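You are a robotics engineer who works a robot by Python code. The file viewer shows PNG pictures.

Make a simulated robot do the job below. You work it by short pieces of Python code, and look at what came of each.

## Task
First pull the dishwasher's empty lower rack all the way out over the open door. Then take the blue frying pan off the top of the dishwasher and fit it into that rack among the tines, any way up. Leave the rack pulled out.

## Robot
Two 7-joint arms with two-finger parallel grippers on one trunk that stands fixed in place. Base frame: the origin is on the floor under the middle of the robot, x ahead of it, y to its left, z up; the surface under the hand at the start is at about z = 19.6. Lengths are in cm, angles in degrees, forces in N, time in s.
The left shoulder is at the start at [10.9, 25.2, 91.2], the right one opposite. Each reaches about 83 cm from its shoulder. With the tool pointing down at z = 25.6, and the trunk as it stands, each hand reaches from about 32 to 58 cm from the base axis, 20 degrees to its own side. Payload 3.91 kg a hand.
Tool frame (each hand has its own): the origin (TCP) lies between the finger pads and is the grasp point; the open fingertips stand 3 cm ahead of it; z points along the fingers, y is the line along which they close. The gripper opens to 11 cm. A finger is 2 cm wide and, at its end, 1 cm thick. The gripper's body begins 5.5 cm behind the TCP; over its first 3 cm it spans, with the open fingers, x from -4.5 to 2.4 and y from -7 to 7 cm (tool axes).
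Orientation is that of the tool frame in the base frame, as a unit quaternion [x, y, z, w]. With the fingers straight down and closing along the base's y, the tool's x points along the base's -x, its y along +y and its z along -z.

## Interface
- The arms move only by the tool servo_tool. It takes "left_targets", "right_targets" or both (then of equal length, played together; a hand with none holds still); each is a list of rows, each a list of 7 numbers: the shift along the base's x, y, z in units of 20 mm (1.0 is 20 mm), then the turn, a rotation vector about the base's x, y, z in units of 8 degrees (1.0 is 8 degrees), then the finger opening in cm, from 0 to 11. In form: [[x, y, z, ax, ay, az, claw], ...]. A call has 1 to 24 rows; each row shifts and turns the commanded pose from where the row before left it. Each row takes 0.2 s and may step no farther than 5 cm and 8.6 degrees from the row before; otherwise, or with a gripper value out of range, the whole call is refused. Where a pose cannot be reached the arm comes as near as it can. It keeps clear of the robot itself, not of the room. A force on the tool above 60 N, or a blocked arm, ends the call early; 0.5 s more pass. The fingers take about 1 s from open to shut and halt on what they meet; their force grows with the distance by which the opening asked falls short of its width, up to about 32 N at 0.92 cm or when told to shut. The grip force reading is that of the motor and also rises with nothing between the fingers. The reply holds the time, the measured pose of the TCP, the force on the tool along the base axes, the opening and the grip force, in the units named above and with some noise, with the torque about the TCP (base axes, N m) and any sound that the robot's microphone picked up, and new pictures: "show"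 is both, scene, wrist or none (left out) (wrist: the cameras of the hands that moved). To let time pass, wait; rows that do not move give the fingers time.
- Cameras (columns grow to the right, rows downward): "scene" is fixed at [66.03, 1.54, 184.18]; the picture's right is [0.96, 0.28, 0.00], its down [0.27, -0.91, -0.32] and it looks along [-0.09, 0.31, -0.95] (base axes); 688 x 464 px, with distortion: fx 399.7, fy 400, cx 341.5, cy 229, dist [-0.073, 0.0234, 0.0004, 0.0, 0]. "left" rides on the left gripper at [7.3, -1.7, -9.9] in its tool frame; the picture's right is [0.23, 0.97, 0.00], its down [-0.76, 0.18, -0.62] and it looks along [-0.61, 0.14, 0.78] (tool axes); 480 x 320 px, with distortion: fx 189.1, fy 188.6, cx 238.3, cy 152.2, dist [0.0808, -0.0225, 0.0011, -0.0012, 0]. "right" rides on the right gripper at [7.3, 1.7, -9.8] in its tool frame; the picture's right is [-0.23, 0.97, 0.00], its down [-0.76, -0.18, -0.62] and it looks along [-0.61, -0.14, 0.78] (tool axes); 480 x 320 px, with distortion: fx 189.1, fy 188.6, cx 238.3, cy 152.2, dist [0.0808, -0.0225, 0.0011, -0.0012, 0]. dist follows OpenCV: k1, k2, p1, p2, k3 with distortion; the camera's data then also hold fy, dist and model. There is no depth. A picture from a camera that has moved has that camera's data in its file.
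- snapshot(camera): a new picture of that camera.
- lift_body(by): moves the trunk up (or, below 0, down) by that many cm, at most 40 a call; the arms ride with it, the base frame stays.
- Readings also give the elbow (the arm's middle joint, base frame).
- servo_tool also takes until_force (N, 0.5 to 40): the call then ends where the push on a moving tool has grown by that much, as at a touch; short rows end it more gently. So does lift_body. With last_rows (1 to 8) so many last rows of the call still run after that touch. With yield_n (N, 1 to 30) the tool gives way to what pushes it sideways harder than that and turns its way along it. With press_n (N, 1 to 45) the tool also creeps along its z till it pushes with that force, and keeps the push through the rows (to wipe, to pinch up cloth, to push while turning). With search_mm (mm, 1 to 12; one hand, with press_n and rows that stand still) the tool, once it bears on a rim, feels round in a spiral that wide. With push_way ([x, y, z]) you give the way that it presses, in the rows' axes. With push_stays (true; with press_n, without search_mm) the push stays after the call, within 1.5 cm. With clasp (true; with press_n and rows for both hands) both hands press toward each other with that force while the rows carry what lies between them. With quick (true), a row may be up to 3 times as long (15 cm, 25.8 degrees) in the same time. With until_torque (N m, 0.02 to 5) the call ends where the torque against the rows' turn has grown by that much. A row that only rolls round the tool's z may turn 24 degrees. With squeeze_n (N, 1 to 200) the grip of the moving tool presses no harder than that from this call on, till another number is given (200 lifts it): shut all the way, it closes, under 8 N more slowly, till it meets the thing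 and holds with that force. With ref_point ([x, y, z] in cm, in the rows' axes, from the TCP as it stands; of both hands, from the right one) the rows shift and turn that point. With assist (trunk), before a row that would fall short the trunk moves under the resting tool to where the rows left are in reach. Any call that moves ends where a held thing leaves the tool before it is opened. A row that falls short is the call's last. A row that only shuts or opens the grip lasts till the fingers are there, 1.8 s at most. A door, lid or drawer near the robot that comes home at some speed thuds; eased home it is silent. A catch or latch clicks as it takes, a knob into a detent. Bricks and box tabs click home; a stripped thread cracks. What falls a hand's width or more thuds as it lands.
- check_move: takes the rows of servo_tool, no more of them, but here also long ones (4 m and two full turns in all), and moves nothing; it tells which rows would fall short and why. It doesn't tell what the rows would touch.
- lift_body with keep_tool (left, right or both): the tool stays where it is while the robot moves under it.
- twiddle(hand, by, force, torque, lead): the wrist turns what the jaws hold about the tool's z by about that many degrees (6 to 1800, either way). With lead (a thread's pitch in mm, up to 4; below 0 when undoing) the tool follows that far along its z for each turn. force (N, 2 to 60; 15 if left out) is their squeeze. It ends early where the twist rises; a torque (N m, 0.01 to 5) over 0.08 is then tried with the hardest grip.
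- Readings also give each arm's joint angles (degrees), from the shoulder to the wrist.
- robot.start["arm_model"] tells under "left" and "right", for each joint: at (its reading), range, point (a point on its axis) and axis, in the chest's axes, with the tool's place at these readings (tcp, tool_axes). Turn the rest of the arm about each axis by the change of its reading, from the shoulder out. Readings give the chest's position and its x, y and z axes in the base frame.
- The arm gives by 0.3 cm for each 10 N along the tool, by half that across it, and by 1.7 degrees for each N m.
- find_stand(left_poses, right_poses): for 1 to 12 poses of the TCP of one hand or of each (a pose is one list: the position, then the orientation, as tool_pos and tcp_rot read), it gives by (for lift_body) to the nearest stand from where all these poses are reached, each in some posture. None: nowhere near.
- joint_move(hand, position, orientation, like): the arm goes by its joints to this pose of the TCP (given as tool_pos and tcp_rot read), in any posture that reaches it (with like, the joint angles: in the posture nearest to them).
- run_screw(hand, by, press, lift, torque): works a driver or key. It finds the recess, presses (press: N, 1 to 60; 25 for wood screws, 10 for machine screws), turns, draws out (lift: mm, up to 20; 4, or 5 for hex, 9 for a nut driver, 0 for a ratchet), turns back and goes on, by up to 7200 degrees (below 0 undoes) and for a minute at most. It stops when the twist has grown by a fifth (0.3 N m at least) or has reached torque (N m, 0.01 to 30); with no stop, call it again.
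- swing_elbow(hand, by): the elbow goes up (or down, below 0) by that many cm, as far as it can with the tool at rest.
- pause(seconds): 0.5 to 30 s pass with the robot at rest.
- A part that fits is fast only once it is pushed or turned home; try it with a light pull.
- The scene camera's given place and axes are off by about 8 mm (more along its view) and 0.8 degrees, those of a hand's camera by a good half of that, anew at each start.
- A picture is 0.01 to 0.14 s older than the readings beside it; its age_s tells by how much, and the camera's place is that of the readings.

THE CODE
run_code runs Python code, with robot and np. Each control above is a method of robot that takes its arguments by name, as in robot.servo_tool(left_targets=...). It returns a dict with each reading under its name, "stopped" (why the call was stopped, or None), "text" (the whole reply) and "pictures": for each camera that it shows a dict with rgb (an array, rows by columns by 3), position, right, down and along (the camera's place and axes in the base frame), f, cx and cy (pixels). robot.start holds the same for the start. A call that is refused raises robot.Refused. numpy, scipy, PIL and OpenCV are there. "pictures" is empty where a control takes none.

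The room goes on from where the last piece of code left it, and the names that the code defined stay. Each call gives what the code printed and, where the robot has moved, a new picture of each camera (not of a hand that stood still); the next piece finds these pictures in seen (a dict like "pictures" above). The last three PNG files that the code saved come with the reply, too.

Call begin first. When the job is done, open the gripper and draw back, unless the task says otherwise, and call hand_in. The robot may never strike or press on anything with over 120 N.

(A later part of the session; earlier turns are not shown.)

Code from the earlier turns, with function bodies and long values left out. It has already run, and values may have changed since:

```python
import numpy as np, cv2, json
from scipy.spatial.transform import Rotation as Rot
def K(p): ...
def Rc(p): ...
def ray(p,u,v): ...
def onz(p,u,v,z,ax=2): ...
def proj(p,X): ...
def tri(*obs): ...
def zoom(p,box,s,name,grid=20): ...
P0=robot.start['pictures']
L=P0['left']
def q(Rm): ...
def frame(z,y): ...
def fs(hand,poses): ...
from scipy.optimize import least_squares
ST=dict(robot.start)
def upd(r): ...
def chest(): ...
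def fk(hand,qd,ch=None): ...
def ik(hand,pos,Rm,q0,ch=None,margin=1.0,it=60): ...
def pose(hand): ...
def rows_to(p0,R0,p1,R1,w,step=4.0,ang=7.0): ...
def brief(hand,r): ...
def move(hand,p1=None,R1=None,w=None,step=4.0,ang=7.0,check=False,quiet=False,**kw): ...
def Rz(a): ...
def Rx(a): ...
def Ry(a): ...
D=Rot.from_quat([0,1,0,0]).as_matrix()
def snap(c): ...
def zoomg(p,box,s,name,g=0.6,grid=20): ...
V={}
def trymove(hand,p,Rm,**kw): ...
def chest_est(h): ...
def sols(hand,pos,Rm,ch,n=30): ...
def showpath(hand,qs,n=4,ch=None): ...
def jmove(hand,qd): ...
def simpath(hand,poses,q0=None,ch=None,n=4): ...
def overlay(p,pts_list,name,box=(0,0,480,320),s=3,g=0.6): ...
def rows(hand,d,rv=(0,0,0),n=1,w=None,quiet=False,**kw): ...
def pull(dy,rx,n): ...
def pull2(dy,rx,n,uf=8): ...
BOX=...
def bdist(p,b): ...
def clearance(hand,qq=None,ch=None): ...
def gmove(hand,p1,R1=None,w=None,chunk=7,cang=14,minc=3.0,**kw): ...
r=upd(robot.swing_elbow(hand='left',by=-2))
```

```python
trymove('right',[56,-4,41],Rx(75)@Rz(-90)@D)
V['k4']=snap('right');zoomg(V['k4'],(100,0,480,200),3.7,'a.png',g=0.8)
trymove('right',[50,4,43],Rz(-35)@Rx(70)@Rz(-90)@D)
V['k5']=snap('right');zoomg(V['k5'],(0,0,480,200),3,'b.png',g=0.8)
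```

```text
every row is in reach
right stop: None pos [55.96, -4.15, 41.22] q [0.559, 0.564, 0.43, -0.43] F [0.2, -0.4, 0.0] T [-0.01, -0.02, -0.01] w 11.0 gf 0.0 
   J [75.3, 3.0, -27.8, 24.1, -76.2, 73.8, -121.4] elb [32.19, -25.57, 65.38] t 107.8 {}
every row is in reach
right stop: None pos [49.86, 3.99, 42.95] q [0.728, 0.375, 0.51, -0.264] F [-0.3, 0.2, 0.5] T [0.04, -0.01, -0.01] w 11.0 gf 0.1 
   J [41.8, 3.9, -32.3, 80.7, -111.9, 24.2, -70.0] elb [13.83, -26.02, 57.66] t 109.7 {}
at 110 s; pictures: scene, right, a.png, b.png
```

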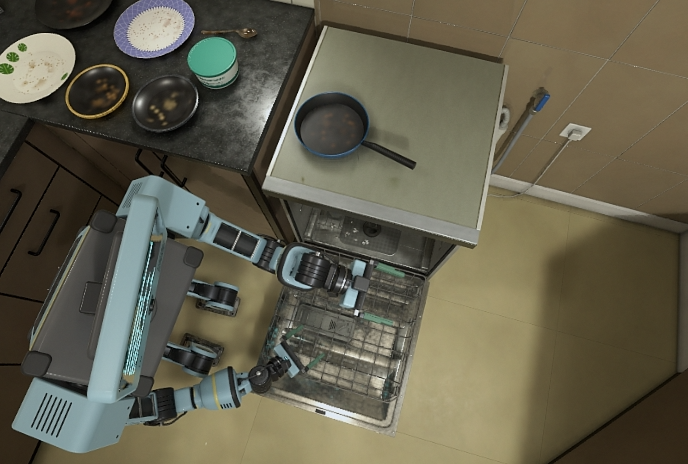

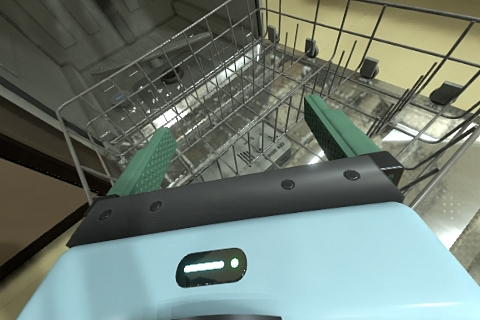

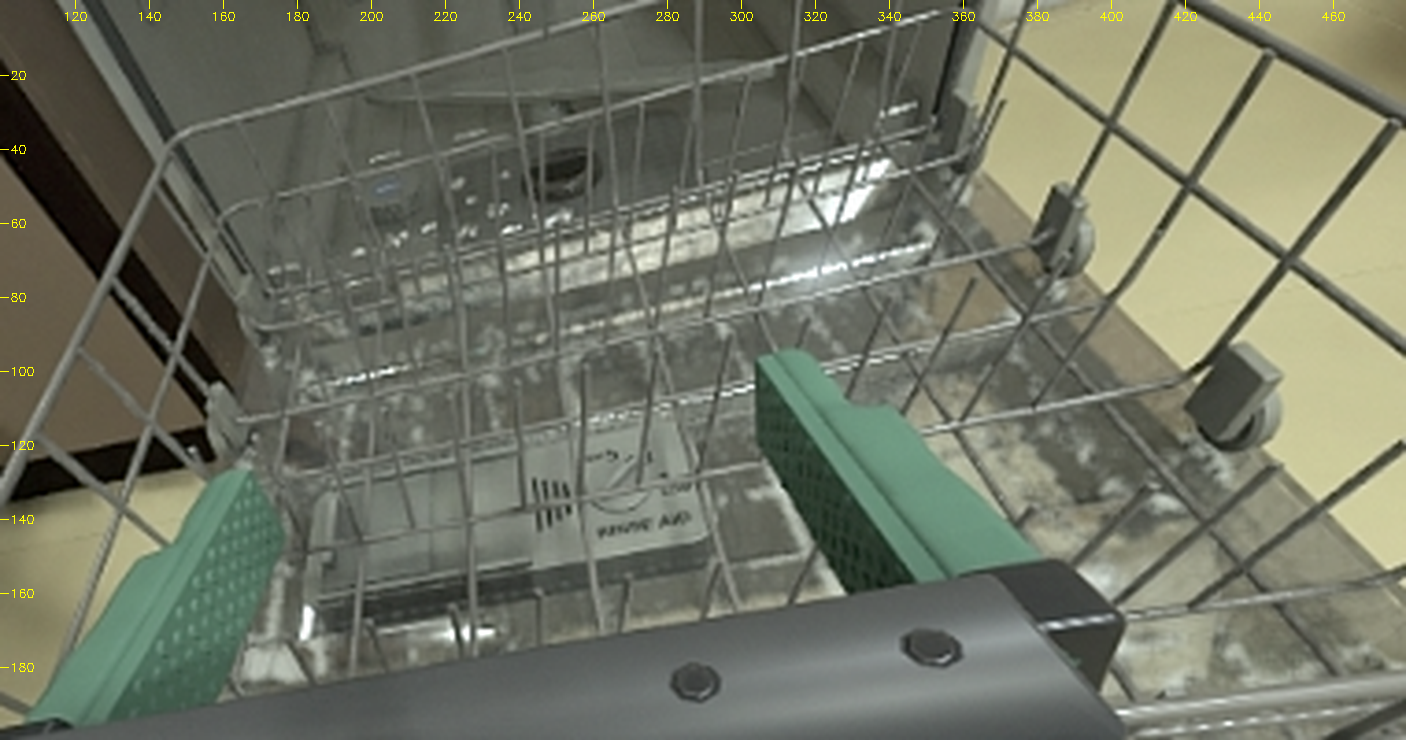

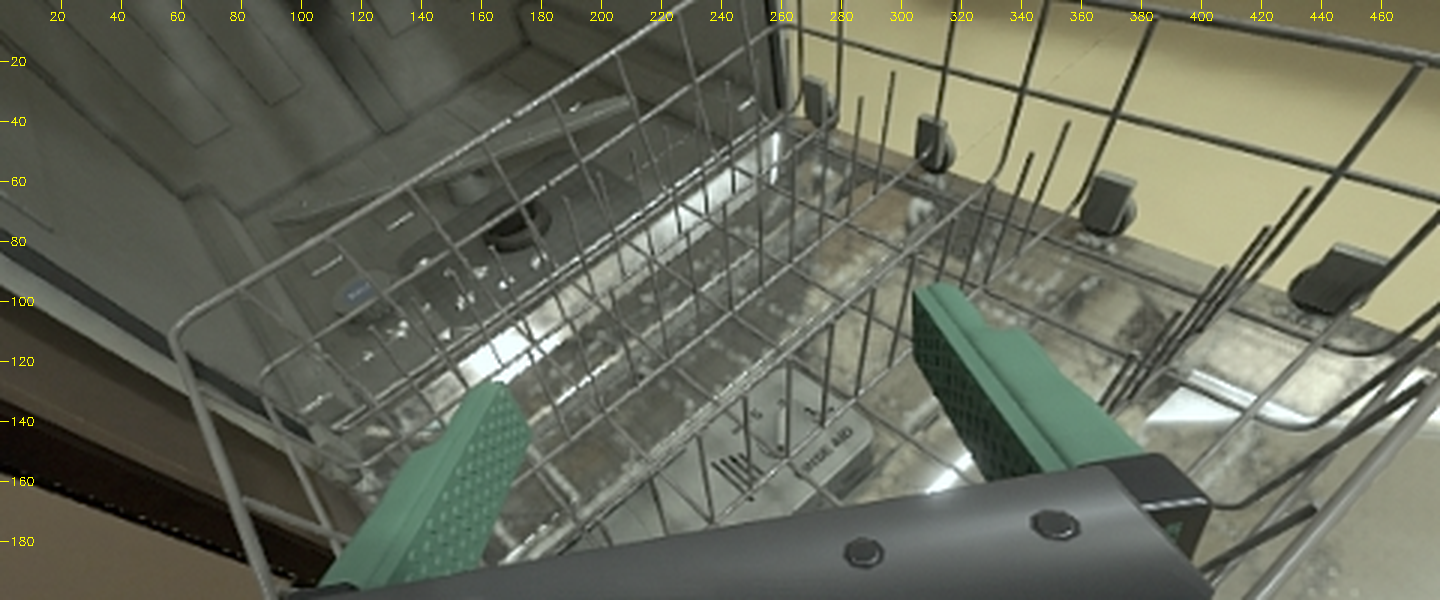

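```python
k3,k4,k5=V['k3'],V['k4'],V['k5']
print('row2 top',tri((k4,414.4,61.1),(k5,355.5,40.2),(k3,393.5,92.8)))
print('row2 base',tri((k4,379.2,108.4),(k5,343.5,79.5),(k3,365.5,122.8)))
print('row1 top',tri((k4,478.7,118.4),(k5,435.5,62.2),(k3,431.5,138.5)))
print('row1 top2',tri((k4,444,125.5),(k5,422,75.3),(k3,408,143)))
print('row3 top',tri((k4,370.9,26.5),(k5,297.2,23.5)))
print('rear left top',tri((k4,147,36),(k5,58,110),(k3,179.5,56)))
for u,v in [(585,362),(657,350),(728,338),(808,320),(888,302),(975,280),(519,378),(1165,228)]: print(onz(k4,100+u/3.7-.5,v/3.7-.5,29.3).round(1))
for u,v in [(585,497),(640,488),(700,478),(905,412),(965,420),(1035,403),(522,510),(1190,605),(1120,600)]: print('b',onz(k4,100+u/3.7-.5,v/3.7-.5,22.7).round(1))
```

```text
row2 top (array([78.68, 12.4 , 31.81]), [0.14, 0.06, 0.13])
row2 base (array([75.24, 10.5 , 26.81]), [0.54, 0.65, 0.52])
row1 top (array([78.8 ,  1.65, 31.71]), [0.08, 0.11, 0.08])
row1 top2 (array([75.7 ,  1.54, 31.75]), [0.14, 0.2, 0.16])
row3 top (array([78.63, 24.2 , 31.7 ]), [0.06, 0.06])
rear left top (array([34.66, 40.06, 34.5 ]), [0.18, 0.43, 0.44])
[57.9 15.6 29.3]
[61.2 15.3 29.3]
[64.4 15.  29.3]
[67.8 15.  29.3]
[71.1 15.  29.3]
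[74.5 15.1 29.3]
[54.7 15.5 29.3]
[81.7 15.6 29.3]
b [56.7 13.1 22.7]
b [59.6 13.  22.7]
b [62.7 12.9 22.7]
b [73.  14.6 22.7]
b [75.2 13.3 22.7]
b [78.3 13.6 22.7]
b [53.3 13.  22.7]
b [78.3  2.  22.7]
b [76.3  2.6 22.7]
at 110 s; pictures: none, as the robot has not moved
```

```python
for u,v in [(519,378),(585,362),(657,350),(728,338),(808,320),(888,302),(975,280),(1165,228)]: print(onz(k4,100+u/3.7-.5,v/3.7-.5,31.75).round(2))
for u,v in [(585,497),(640,488),(700,478),(965,420),(1035,403),(522,510)]: print('b',onz(k4,100+u/3.7-.5,v/3.7-.5,12.4,1).round(2))
tops=[[78.7-3.0*i,y,31.75] for y in(1.6,12.4,24.2,35) for i in range(14)]
bases=[[78.7-3.0*i,y,23.7] for y in(1.6,12.4,24.2,35) for i in range(14)]
overlay(k4,[tops,bases],'a.png',(130,0,480,200),4,g=0.9)
overlay(k5,[tops,bases],'b.png',(100,0,480,200),3.7,g=0.9)
overlay(V['k2'],[tops,bases],'c.png',(60,0,440,200),3.7,g=0.9)
```

```text
[55.03 12.39 31.75]
[57.88 12.49 31.75]
[60.83 12.23 31.75]
[63.6  11.99 31.75]
[66.64 11.97 31.75]
[69.53 11.95 31.75]
[72.58 12.06 31.75]
[78.92 12.5  31.75]
b [56.75 12.4  23.48]
b [59.57 12.4  23.37]
b [62.58 12.4  23.26]
b [74.57 12.4  23.75]
b [77.37 12.4  23.98]
b [53.4 12.4 23.4]
at 110 s; pictures: a.png, b.png, c.png
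```

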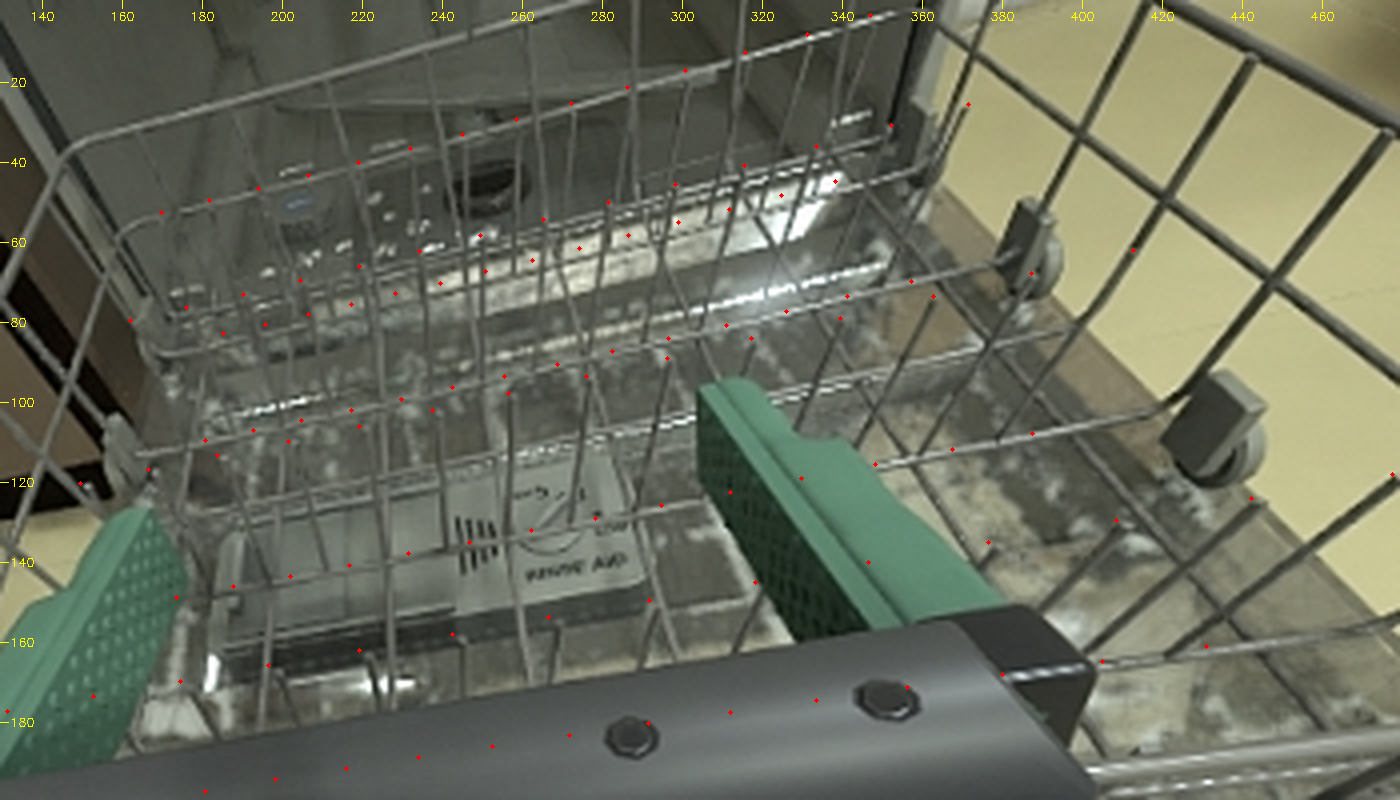

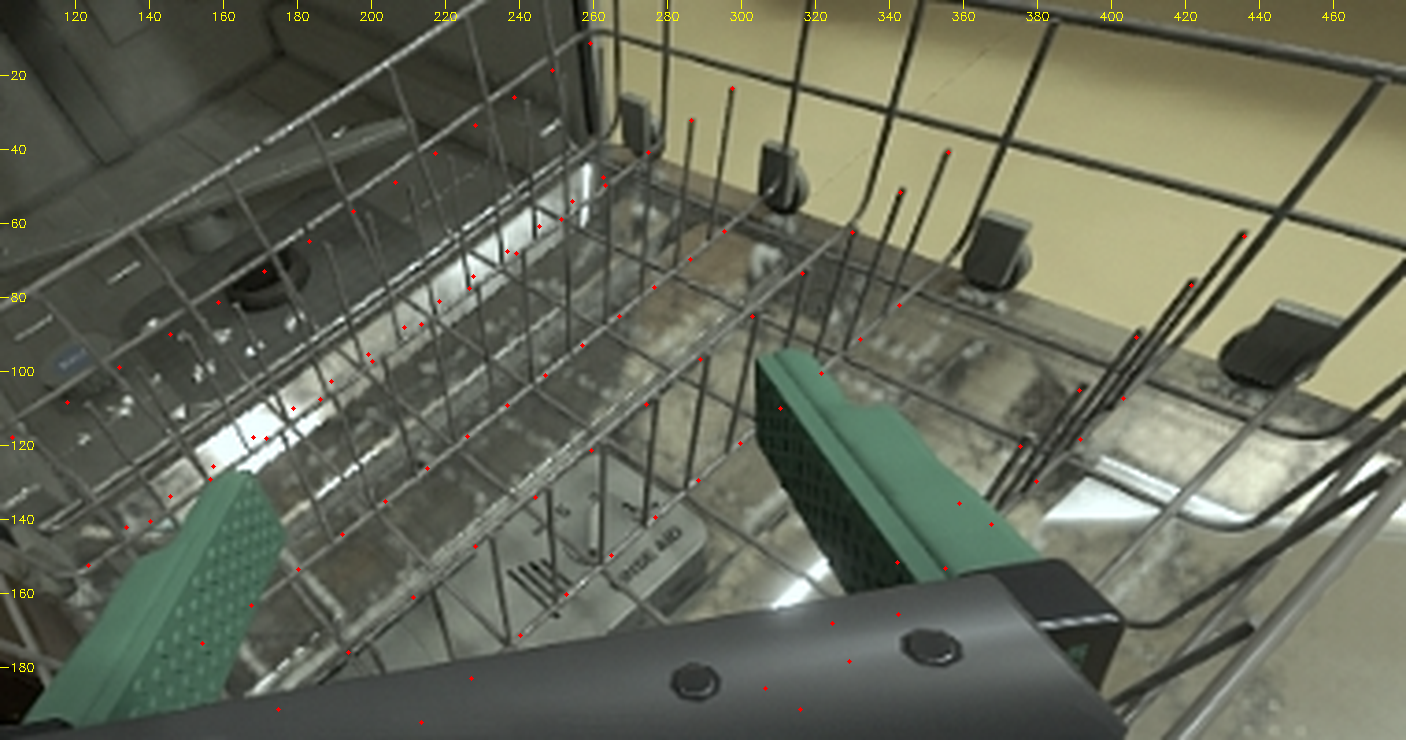

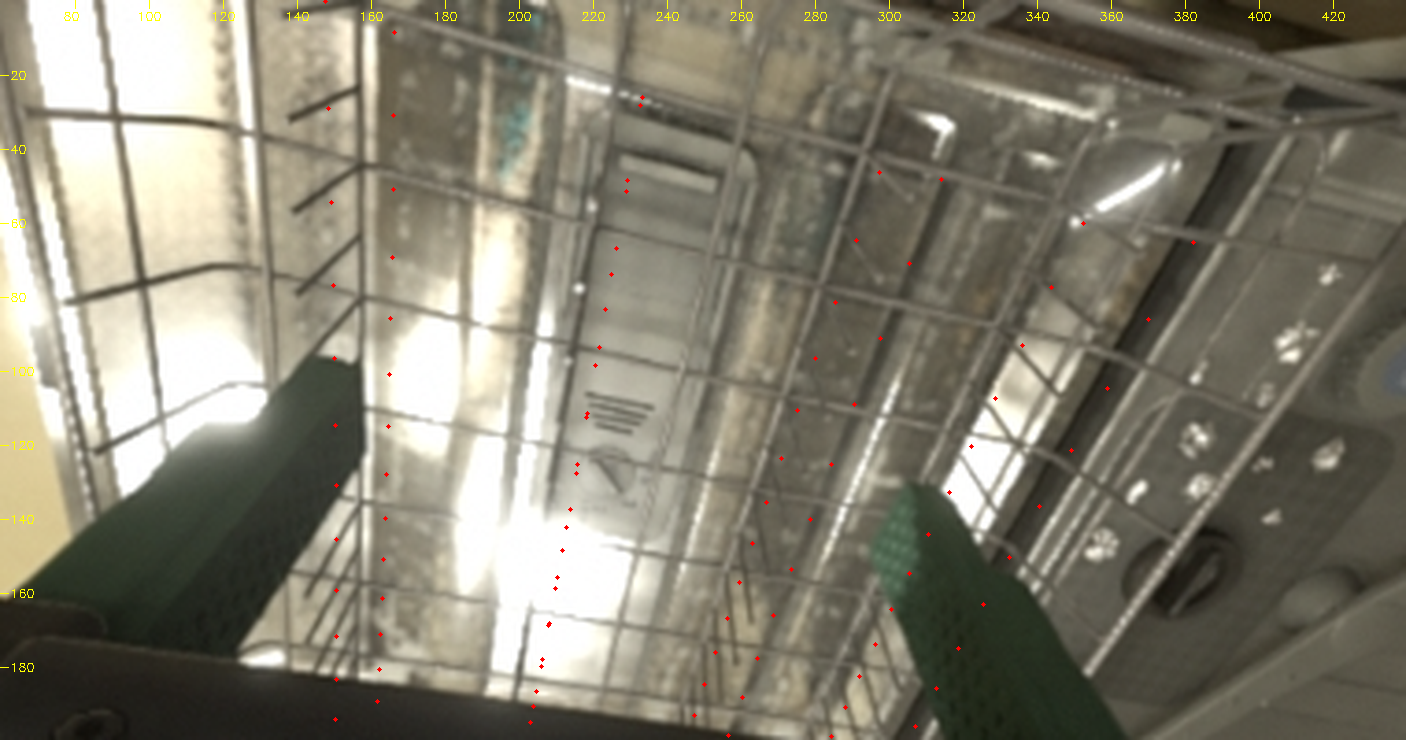

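```python
trymove('right',[50,-2,52],Rz(-20)@Rx(70)@Rz(-90)@D)
trymove('right',[50,-20,58],Rx(65)@Rz(-90)@D)
r=upd(robot.lift_body(by=27));brief('left',r);brief('right',r);print(r['trunk travel left (down, up)'],clearance('left'))
for Rm,nm in((Rx(24)@Rz(-14)@D,'cam-x'),(Rx(24)@Rz(166)@D,'cam+x')):
    print(nm)
    for s in sols('left',[41,52,88],Rm,None,16):
        pts=fk('left',s)[2]
        print(s.round(0),'elb',pts[3].round(0),'wr',pts[5].round(0),clearance('left',s))
```

```text
every row is in reach
right stop: None pos [50.28, -1.89, 52.18] q [0.67, 0.471, 0.472, -0.327] F [0.9, -0.5, -0.9] T [0.0, 0.0, -0.02] w 11.0 gf 0.1 
   J [47.2, 17.7, -30.5, 97.2, -104.8, 44.7, -62.7] elb [17.02, -34.11, 59.55] t 110.8 {}
every row is in reach
right stop: None pos [49.78, -20.0, 58.18] q [0.597, 0.596, 0.378, -0.382] F [0.8, 0.3, 0.0] T [0.0, 0.01, -0.03] w 11.0 gf 0.1 
   J [54.4, 38.7, -20.2, 94.4, -76.2, 75.4, -77.8] elb [19.73, -45.1, 66.31] t 112.3 {}
left stop: None pos [69.97, 20.03, 114.81] q [0.001, 0.794, 0.001, 0.608] F [-0.9, 0.9, 0.2] T [0.0, -0.03, 0.0] w 10.99 gf 0.0 
   J [67.5, -0.2, -8.6, 97.0, -4.6, -68.1, 8.9] elb [30.99, 24.43, 97.25] t 116.1 {}
right stop: None pos [49.76, -20.1, 84.78] q [0.598, 0.597, 0.377, -0.38] F [-1.1, 0.4, 0.3] T [-0.04, 0.01, 0.01] w 11.0 gf 0.0 
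   J [49.6, 38.1, -32.4, 79.7, -70.6, 73.7, -83.2] elb [19.98, -44.57, 95.53] t 116.1 {}
[-44.4, 7.0] (13.3, 'upper/counter')
cam-x
[ 44.   4.  31. 107. 149. 112. 119.] elb [20. 29. 89.] wr [ 41.  44. 105.] (1.3, 'fore/counter')
[ 52.  73. -42. 107.  51. -96.  15.] elb [ 13.  56. 109.] wr [ 41.  44. 105.] (4.2, 'fore/dishes')
[ 69. -19.  63. 107. -60. -86. -87.] elb [30. 17. 97.] wr [ 41.  44. 105.] (11.3, 'fore/top')
[119. -17. 122. 107.  91.  36.  78.] elb [ 37.  18. 121.] wr [ 41.  44. 105.] (11.3, 'wrist/top')
[-41. 110.  32. 107.  69. -72.  28.] elb [ 18.  56. 122.] wr [ 41.  44. 105.] (11.3, 'wrist/top')
[ 133.   72. -140.  107.   67.  -75.   27.] elb [ 17.  56. 121.] wr [ 41.  44. 105.] (11.3, 'wrist/top')
[ 127.   74. -132.  107. -114.   77. -154.] elb [ 16.  57. 119.] wr [ 41.  44. 105.] (11.3, 'wrist/top')
[ 129.   73. -134.  107.   66.  -77.   26.] elb [ 17.  57. 120.] wr [ 41.  44. 105.] (11.3, 'wrist/top')
[  32.   52.   -6.  107.   31. -112.   -4.] elb [12. 51. 98.] wr [ 41.  44. 105.] (-4.0, 'elbow/dishes')
[ 80.  77. -77. 107.  58. -89.  20.] elb [ 14.  57. 114.] wr [ 41.  44. 105.] (7.5, 'fore/dishes')
[ 121.   75. -124.  107. -116.   80. -155.] elb [ 16.  57. 118.] wr [ 41.  44. 105.] (10.9, 'fore/dishes')
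cam+x
[132.  -7. 138. 107.  75.  18. -98.] elb [ 37.  23. 128.] wr [ 41.  44. 105.] (11.3, 'wrist/top')
[ 118.   76. -121.  107.   64.  -80. -155.] elb [ 16.  57. 118.] wr [ 41.  44. 105.] (10.7, 'fore/dishes')
[ 110.   77. -111.  107. -118.   82.   24.] elb [ 15.  57. 117.] wr [ 41.  44. 105.] (10.0, 'fore/dishes')
[ -29.  144.   -7.  107.   89.  -36. -143.] elb [ 27.  45. 133.] wr [ 41.  44. 105.] (11.3, 'wrist/top')
[  48.   71.  -37.  107.   50.  -98. -167.] elb [ 13.  56. 108.] wr [ 41.  44. 105.] (3.5, 'fore/dishes')
[ 60. -14.  53. 107. 127.  94. -81.] elb [27. 19. 94.] wr [ 41.  44. 105.] (9.1, 'fore/top')
[ 70. -20.  65. 107. -61. -84.  92.] elb [30. 16. 98.] wr [ 41.  44. 105.] (11.3, 'wrist/top')
[ -63.  104.   61.  107.   63.  -81. -156.] elb [ 16.  57. 118.] wr [ 41.  44. 105.] (10.5, 'fore/dishes')
[ -29.  144.   -7.  107.   89.  -36. -143.] elb [ 27.  45. 133.] wr [ 41.  44. 105.] (11.3, 'wrist/top')
[ 133.   72. -139.  107.   67.  -75. -153.] elb [ 17.  56. 121.] wr [ 41.  44. 105.] (11.3, 'wrist/top')
[ 65. -18.  59. 107. 122.  89. -85.] elb [29. 18. 96.] wr [ 41.  44. 105.] (10.6, 'fore/top')
[-29. 144.  -7. 107. -91.  36.  37.] elb [ 27.  45. 133.] wr [ 41.  44. 105.] (11.3, 'wrist/top')
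[ 44.   4.  31. 107. 149. 112. -61.] elb [20. 29. 89.] wr [ 41.  44. 105.] (1.3, 'fore/counter')
at 116 s; pictures: scene, right, left
```

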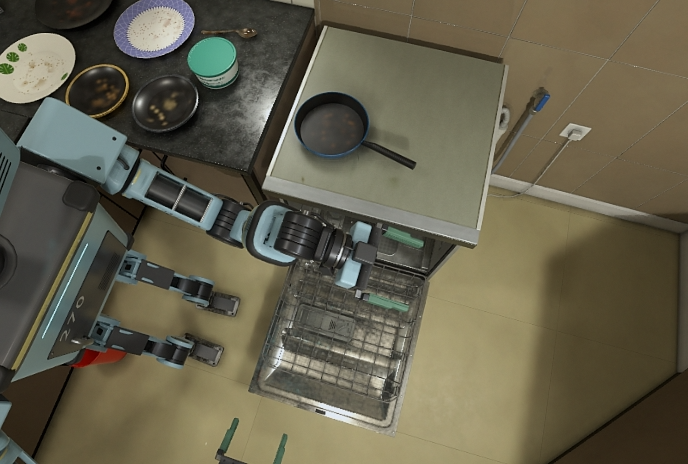

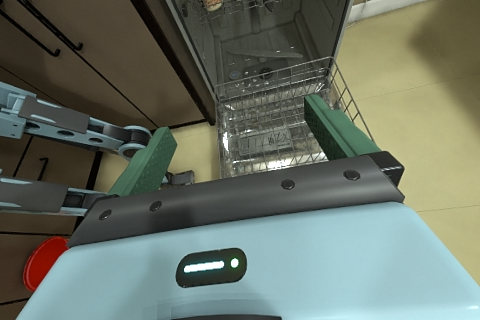

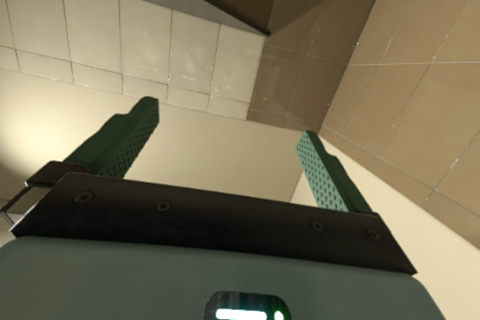

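```python
S3=seen['scene'];S0=P0['scene']
def shift(a,b,box):
    x0,y0,x1,y1=box
    g=lambda p:cv2.cvtColor(p['rgb'],cv2.COLOR_RGB2GRAY)[y0:y1,x0:x1].astype(np.float32)
    wm=np.eye(2,3,dtype=np.float32)
    cc,wm=cv2.findTransformECC(g(a),g(b),wm,cv2.MOTION_TRANSLATION);return wm[:,2].round(2),round(cc,3)
for n,b in dict(pan=(285,85,425,175),dwcorner=(440,200,500,260),valve=(510,80,600,150),plate=(0,25,64,105)).items(): print(n,shift(S0,S3,b))
trymove('right',[52,5,96],Rx(92)@Rz(-90)@D)
V['p1']=snap('right');zoomg(V['p1'],(130,0,400,140),5,'a.png',g=0.8)
```

```text
pan (array([ 0.01, -0.35], dtype=float32), 0.981)
dwcorner (array([ 0.03, -0.  ], dtype=float32), 1.0)
valve (array([-0.  , -0.01], dtype=float32), 1.0)
plate (array([-0.03, -0.16], dtype=float32), 0.958)
every row is in reach
right stop: None pos [51.78, 5.24, 96.02] q [-0.489, -0.489, -0.508, 0.513] F [0.7, 0.6, -0.1] T [-0.02, 0.0, -0.01] w 11.0 gf 0.2 
   J [55.1, 9.6, -35.5, 77.7, -67.6, 58.3, -78.7] elb [25.38, -29.13, 91.9] t 118.0 {}
at 118 s; pictures: scene, right, a.png
```

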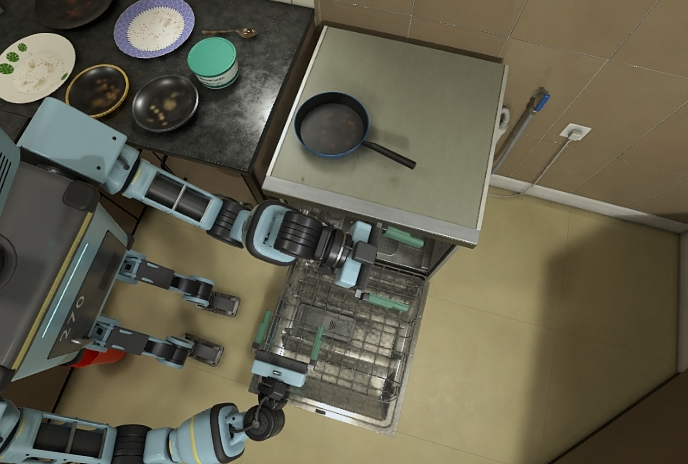

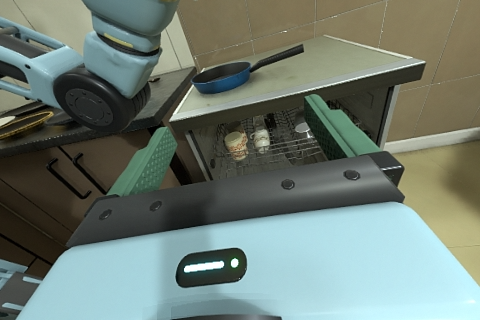

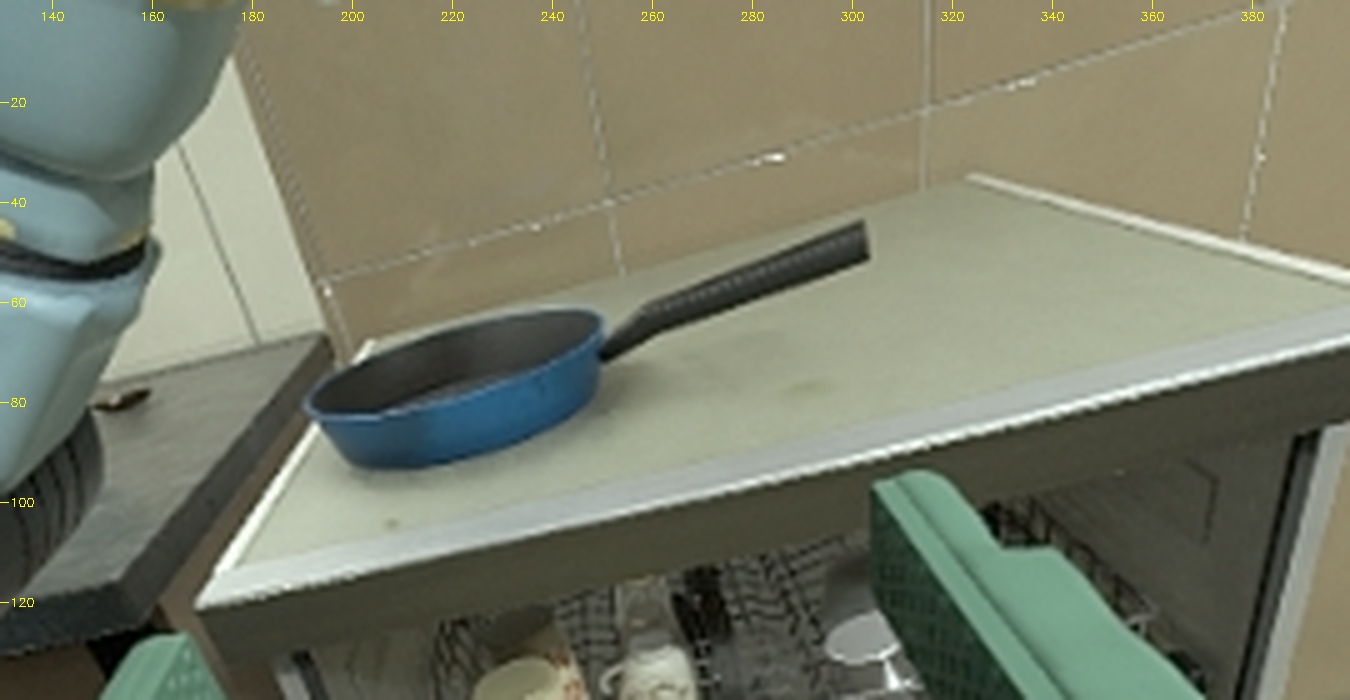

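```python
trymove('right',[56,-2,96],Rx(92)@Rz(-90)@D)
V['p2']=snap('right')
Rp=Rx(24)@Rz(-14)@D
qq=simpath('left',[([62,36,112],Rx(15)@Ry(-50)@D),([52,46,104],Rx(24)@Ry(-20)@Rz(-10)@D),([43,48,97],Rp),([41,52,88],Rp)])
print(clearance('left',qq))
```

```text
every row is in reach
right stop: None pos [56.1, -2.07, 96.01] q [0.493, 0.491, 0.508, -0.507] F [0.3, 0.5, -0.3] T [-0.02, 0.02, 0.03] w 11.0 gf 0.0 
   J [59.4, 13.7, -30.9, 69.0, -62.3, 67.2, -82.9] elb [27.1, -31.6, 94.24] t 119.1 {}
[ 62  36 112] err 0.0 [  68.   17.   -1.  106.    8. -101.   -8.] elb [30. 35. 98.] wr [ 47.  33. 124.]
[ 52  46 104] err 0.0 [  64.   51.  -20.  107.   34. -114.    1.] elb [ 22.  50. 104.] wr [ 45.  39. 120.]
[43 48 97] err 0.0 [  64.   67.  -39.  111.   55. -114.   14.] elb [ 16.  55. 109.] wr [ 43.  40. 114.]
[41 52 88] err 0.0 [ 51.  72. -41. 107.  51. -97.  14.] elb [ 13.  56. 109.] wr [ 41.  44. 105.]
(4.1, 'fore/dishes')
at 119 s; pictures: scene, right
```

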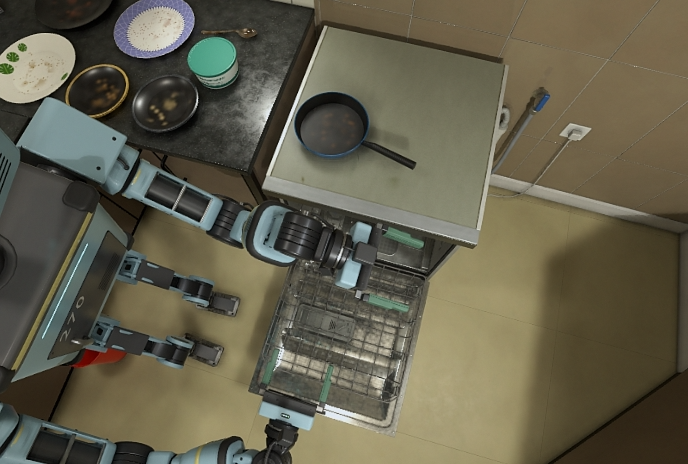

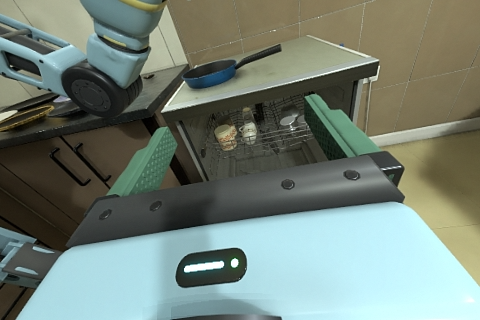

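```python
r=upd(robot.lift_body(by=6));brief('left',r);print(chest(),r['trunk travel left (down, up)'])
for s in sols('left',[41,52,88],Rp,None,30):
    if s[5]<0 and s[1]<95:
        pts=fk('left',s)[2]
        print(s.round(0),'elb',pts[3].round(0),clearance('left',s))
print()
for path in ([([62,35,108],Rx(50)@Ry(-45)@D),([52,50,102],Rx(60)@Ry(-20)@Rz(-10)@D),([43,50,98],Rx(45)@Rz(-14)@D),([42,48,96],Rp),([41,52,88],Rp)],):
    qq=simpath('left',path);print(clearance('left',qq))
```

```text
left stop: None pos [70.18, 20.0, 120.67] q [0.002, 0.795, 0.003, 0.606] F [-1.1, 0.5, -0.6] T [-0.02, 0.01, 0.02] w 10.99 gf 0.1 
   J [59.5, -1.3, -7.4, 86.5, -5.0, -61.8, 8.1] elb [28.58, 23.98, 105.71] t 120.4 {}
(array([-6.3000e-01, -3.0000e-02,  1.2537e+02]), array([[ 0.9852,  0.    , -0.1715],
       [ 0.    ,  1.    ,  0.    ],
       [ 0.1715,  0.    ,  0.9852]])) [-50.4, 1.0]
[ 32.  56. -30.  94.  36. -96.   4.] elb [ 11.  52. 108.] (2.5, 'fore/dishes')
[ 111.   59. -143.   94.   71.  -61.   30.] elb [ 20.  53. 126.] (11.3, 'wrist/top')
[  93.   66. -115.   94.   62.  -72.   25.] elb [ 17.  55. 122.] (11.3, 'wrist/top')
[  24.   31.    2.   94.    6. -106.  -22.] elb [11. 43. 98.] (-3.0, 'fore/dishes')
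[ 100.   65. -125.   94.   65.  -69.   27.] elb [ 18.  54. 123.] (11.3, 'wrist/top')
[  97.   65. -121.   94.   64.  -70.   26.] elb [ 17.  54. 123.] (11.4, 'wrist/top')
[  30.    7.   26.   94.  -24. -102.  -49.] elb [15. 31. 95.] (4.1, 'fore/counter')
[ 109.   60. -140.   94.   70.  -63.   30.] elb [ 20.  53. 126.] (11.3, 'wrist/top')
[  24.   39.   -5.   94.   16. -105.  -14.] elb [ 11.  46. 100.] (-2.9, 'fore/dishes')

[ 62  35 108] err 0.0 [ 48.  18. -20.  94. -21. -84. -12.] elb [ 23.  34. 102.] wr [ 49.  25. 117.]
[ 52  50 102] err 0.0 [ 38.  32. -16.  96. -23. -97. -21.] elb [ 17.  42. 101.] wr [ 45.  35. 111.]
[43 50 98] err 0.0 [  32.   20.    2.  101.  -30. -114.  -37.] elb [16. 37. 97.] wr [ 43.  37. 111.]
[42 48 96] err 0.0 [  37.    3.   24.  102.  -33. -114.  -55.] elb [19. 28. 97.] wr [ 42.  40. 113.]
[41 52 88] err 0.0 [  32.    4.   29.   94.  -28. -101.  -52.] elb [16. 29. 95.] wr [ 41.  44. 105.]
(4.8, 'fore/counter')
at 120 s; pictures: scene, right, left
```

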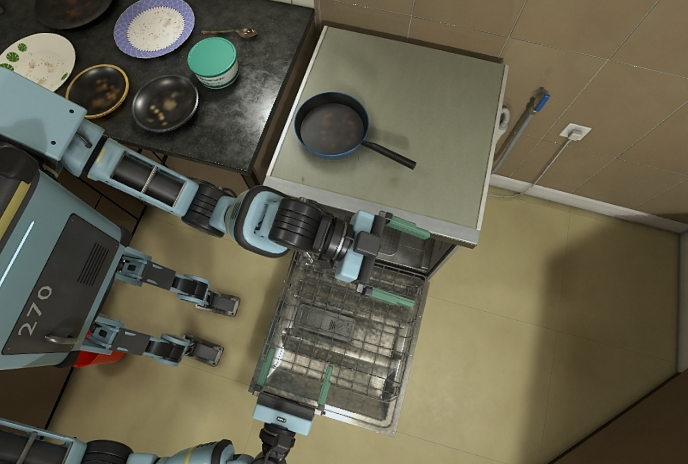

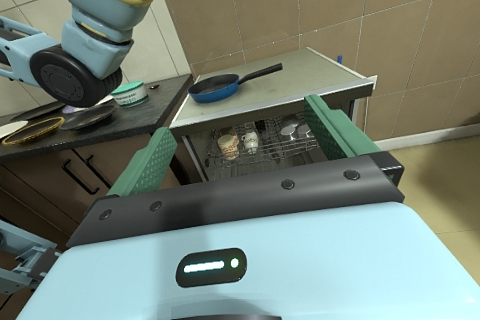

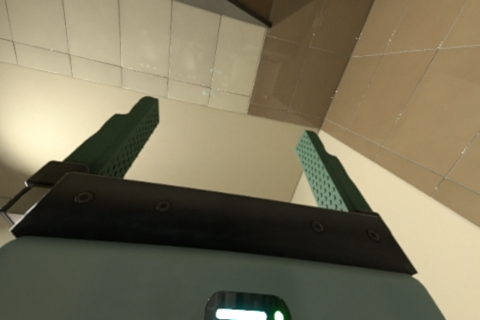

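```python
BOX['dishes']=([-60,44,0],[18,105,91]);BOX['tub']=([5,60,0],[24,78,96])
pt=np.array([54,36,103.]);Rt=Rx(28)@Ry(-22)@Rz(-14)@D
qq,e=ik('left',pt,Rt,[55,-15,45,95,-45,-80,-60]);print(qq.round(0),e,fk('left',qq)[2][3].round(0),clearance('left',qq))
showpath('left',[ST['left_joint angles'],qq],4)
q2=simpath('left',[([43,48,97],Rp),([41,52,88],Rp)],q0=qq);print(clearance('left',q2))
```

```text
[ 51. -22.  27.  99. -49. -90. -57.] 0.009275008203601222 [ 24.  14. 103.] (23.7, 'fore/counter')
[ 57.  -6.   1.  90. -16. -69.  -8.] elb [ 28.  22. 105.] wr [ 51.  22. 125.] tcp [ 68.  25. 118.] z [ 0.92  0.16 -0.37]
[ 55. -11.  10.  93. -27. -76. -24.] elb [ 27.  19. 104.] wr [ 50.  24. 124.] tcp [ 65.  30. 114.] z [ 0.8   0.31 -0.51]
[ 53. -17.  18.  96. -38. -83. -41.] elb [ 25.  17. 103.] wr [ 49.  26. 122.] tcp [ 60.  34. 109.] z [ 0.62  0.4  -0.67]
[ 51. -22.  27.  99. -49. -90. -57.] elb [ 24.  14. 103.] wr [ 47.  28. 119.] tcp [ 54.  36. 103.] z [ 0.37  0.44 -0.82]

[43 48 97] err 0.0 [  47.  -10.   38.  101.  -51. -103.  -68.] elb [ 23.  21. 100.] wr [ 43.  40. 114.]
[41 52 88] err 0.0 [ 41.  -8.  45.  94. -43. -91. -65.] elb [20. 23. 98.] wr [ 41.  44. 105.]
(8.7, 'fore/counter')
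at 120 s; pictures: none, as the robot has not moved
```

```python
qq,e=ik('left',pt,Rt,[52,-16,22,98,-43,-90,-50],margin=7);print(qq.round(0))
r=jmove('left',qq);print(clearance('left'))
V['p3']=snap('left')
```

```text
[ 48. -16.  20.  99. -44. -95. -52.]
left stop: None pos [53.93, 36.08, 102.92] q [0.163, 0.94, 0.256, 0.156] F [0.1, 0.2, -0.2] T [0.02, 0.0, -0.04] w 10.99 gf 0.0 
   J [47.6, -15.1, 19.3, 99.1, -42.9, -95.6, -51.7] elb [23.3, 17.79, 100.98] t 122.5 {}
(20.9, 'fore/counter')
at 122 s; pictures: scene, right, left
```

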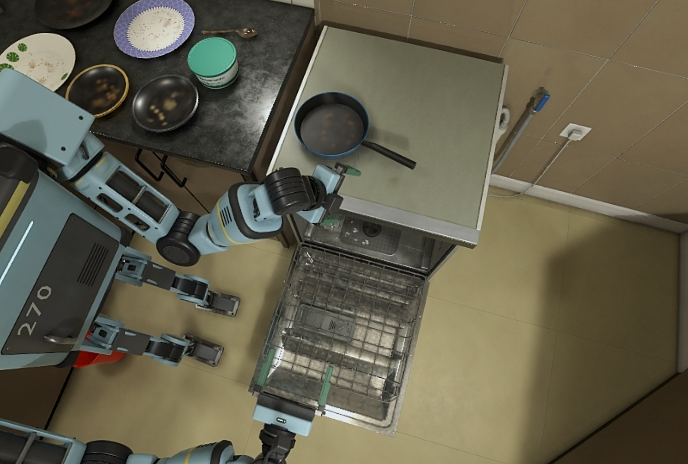

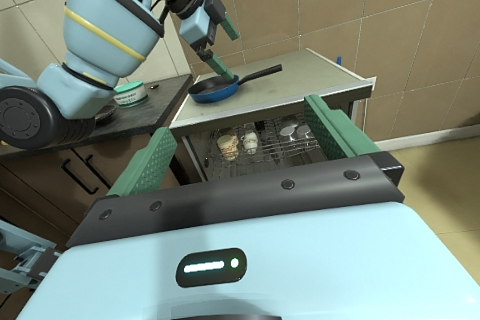

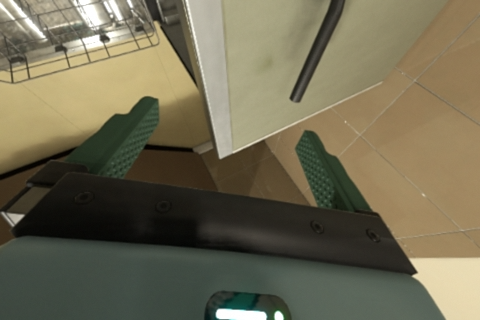

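```python
ok=gmove('left',[42,46,99],Rx(26)@Rz(-14)@D,chunk=4,cang=8,minc=5)
V['p4']=snap('left');V['p5']=snap('right')
zoomg(V['p4'],(120,0,480,200),3.8,'a.png',g=0.9)
```

```text
left stop: None pos [41.92, 45.91, 99.22] q [0.116, 0.968, 0.222, -0.027] F [-0.2, 0.2, 1.0] T [0.01, -0.02, 0.0] w 10.99 gf 0.0 
   J [43.8, -9.0, 30.7, 105.6, -50.5, -109.3, -65.8] elb [21.79, 21.44, 99.05] t 125.7 {}
   clear (14.7, 'fore/counter')
at 126 s; pictures: scene, left, a.png
```

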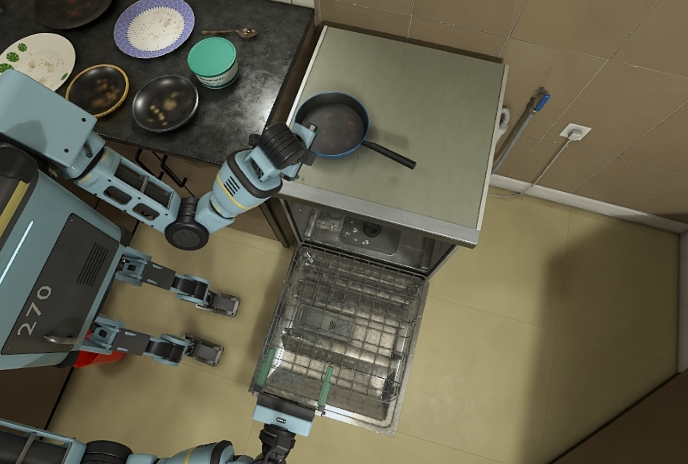

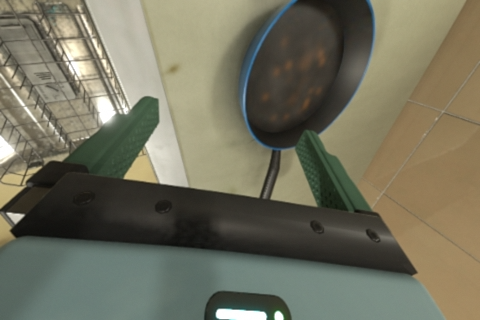

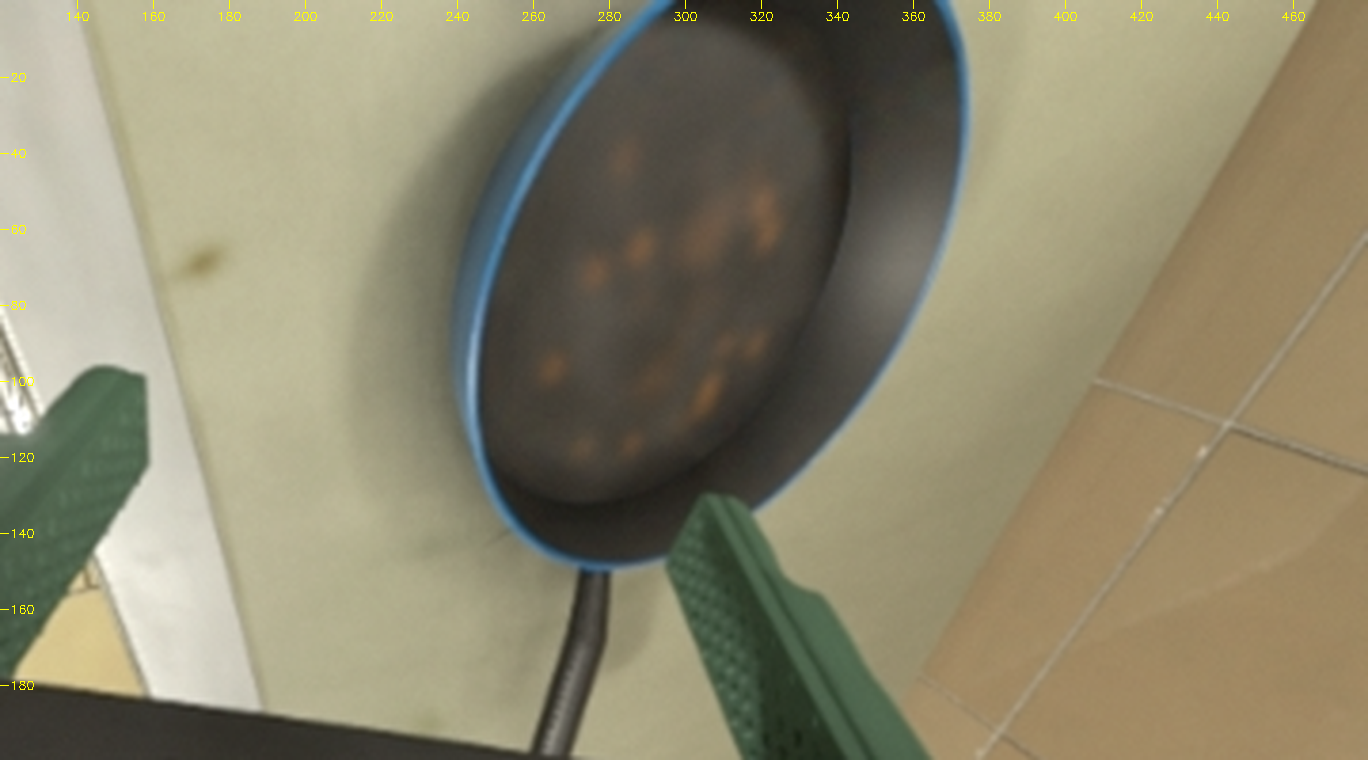

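```python
def bluepts(p,box,th=30):
    a=p['rgb'].astype(int);m=(a[...,2]-a[...,0]>th)&(a[...,2]>a[...,1]+8)
    v,u=np.nonzero(m);k=(u>=box[0])&(u<box[2])&(v>=box[1])&(v<box[3]);return np.c_[u[k],v[k]].astype(float)
def rays(p,uv):
    n=cv2.undistortPoints(uv[:,None,:].astype(float),K(p),np.array(p['dist'],float))[:,0]
    d=np.c_[n,np.ones(len(n))]@Rc(p);return np.array(p['position'],float),d
obs=[(L,bluepts(L,(260,60,390,170))),(V['l1'],bluepts(V['l1'],(255,40,360,140))),(V['l2'],bluepts(V['l2'],(250,30,340,120))),(V['p4'],bluepts(V['p4'],(235,0,385,160),40))]
print([len(o[1]) for o in obs])
RS=[rays(*o) for o in obs]
def res(x,RS=RS):
    out=[]
    for o,d in RS:
        P=o+d*((x[2]-o[2])/d[:,2])[:,None];out.append((np.hypot(P[:,0]-x[0],P[:,1]-x[1])-x[3])/np.sqrt(len(d))*10)
    return np.concatenate(out)
f=least_squares(res,[44,61,88,10],loss='soft_l1',f_scale=0.1);print(f.x.round(2),np.abs(f.fun).mean());pan=f.x
for rs in RS:
    g=least_squares(lambda x:res([x[0],x[1],pan[2],x[2]],[rs]),[44,61,10],loss='soft_l1',f_scale=0.1);print(g.x.round(2))
print('stain',tri((L,243.5,82),(V['p4'],173,68.5)), tri((V['p1'],207.5,104.3),(V['p4'],173,68.5)))
print('spot',tri((L,292,119),(V['p4'],265,96.5)),tri((L,315.5,106),(V['p4'],288,64.5)))
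print('hend',tri((V['l1'],247.5,165),(V['p3'],295,100),(V['l2'],246,143)), tri((V['p3'],295,100),(V['p1'],302.5,47.5)))
th=np.linspace(0,2*np.pi,60)
def circ(c,z,r):return np.c_[c[0]+r*np.cos(th),c[1]+r*np.sin(th),np.full(60,z)]
overlay(V['p4'],[circ(pan,pan[2],pan[3]),circ(pan,pan[2]-4.3,pan[3]-1.8)],'a.png',(200,0,400,170),5,g=0.8)
overlay(V['p1'],[circ(pan,pan[2],pan[3]),circ(pan,pan[2]-4.6,pan[3]-1.5)],'b.png',(170,30,320,120),8,g=0.8)
```

```text
[416, 156, 56, 664]
[43.65 61.69 89.12 10.1 ] 0.052165944667798954
[43.74 61.65 10.17]
[43.84 61.75 10.24]
[43.73 61.69 10.21]
[43.62 61.67 10.06]
stain (array([39.28, 44.38, 88.91]), [0.14, 0.14]) (array([40.11, 44.94, 85.33]), [0.17, 0.17])
spot (array([45.13, 56.49, 86.31]), [0.05, 0.05]) (array([41.52, 60.11, 85.82]), [0.05, 0.05])
hend (array([68.36, 53.35, 91.49]), [0.17, 0.06, 0.17]) (array([67.46, 52.69, 91.73]), [0.31, 0.31])
at 126 s; pictures: a.png, b.png
```

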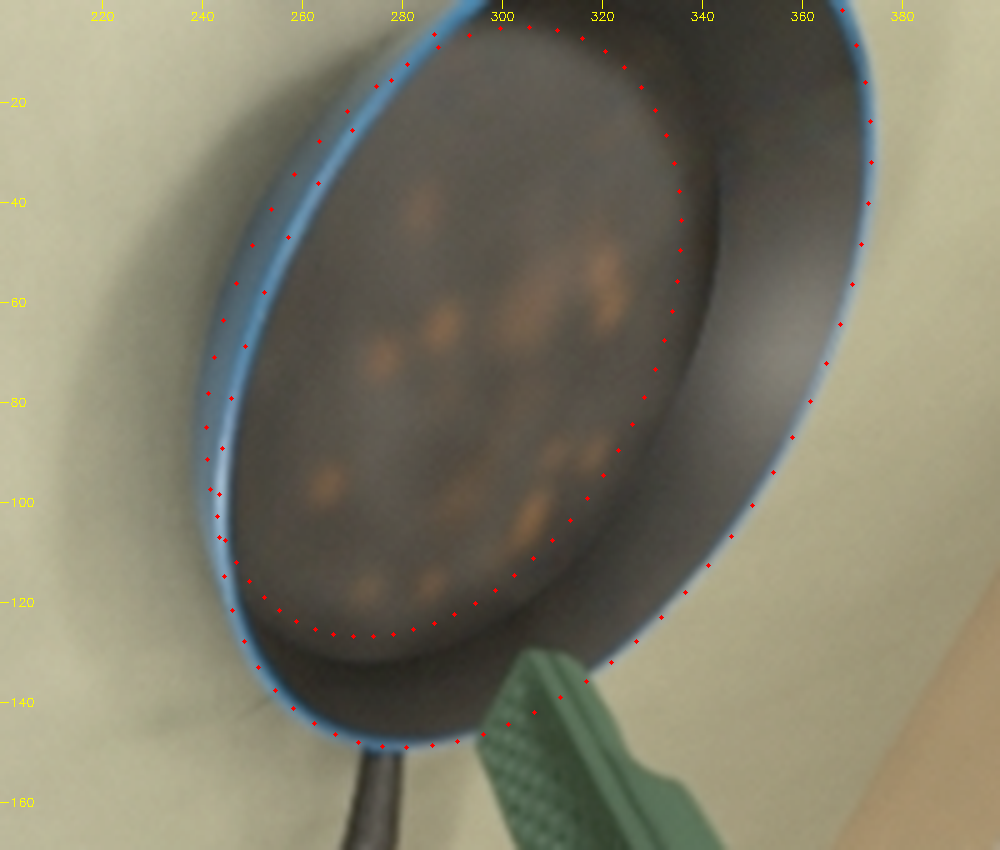

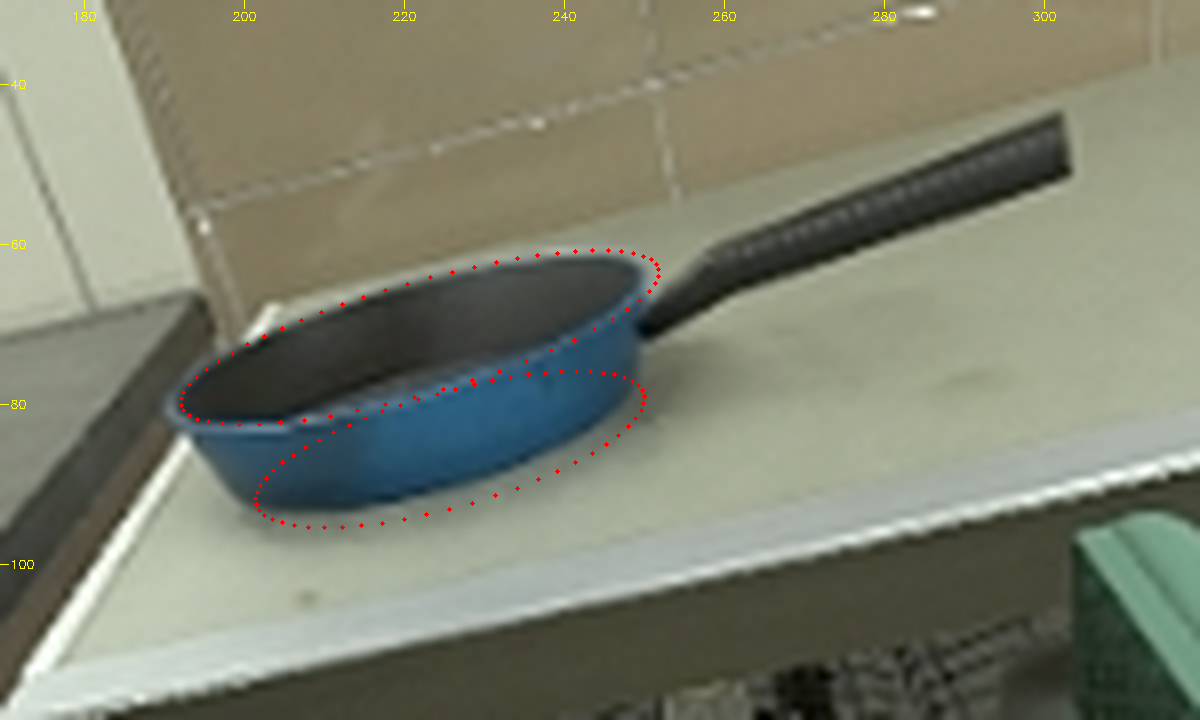

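```python
phi=np.radians(-109);Rp=Rz(-19)@Rx(18)@D
gp=np.array([43.7+9.95*np.cos(phi),61.7+9.95*np.sin(phi),89.1]);print(gp)
ok=gmove('left',gp-Rp[:,2]*5.5,Rp,w=4,chunk=4,cang=8,minc=4)
V['p6']=snap('left');V['p7']=snap('right')
overlay(V['p6'],[circ(pan,pan[2],pan[3])],'a.png',(140,0,400,200),4.5,g=0.8)
zoomg(V['p7'],(150,20,300,130),8,'b.png',g=0.8)
```

```text
[40.46059686 52.29209017 89.1       ]
left stop: None pos [39.93, 50.65, 94.38] q [0.161, 0.975, 0.153, 0.026] F [0.3, -0.1, 0.6] T [-0.03, -0.01, -0.02] w 4.01 gf 0.0 
   J [41.3, -4.9, 42.0, 104.8, -34.7, -106.1, -74.1] elb [20.54, 24.52, 97.75] t 127.4 {}
   clear (10.1, 'fore/counter')
at 127 s; pictures: scene, left, a.png, b.png
```

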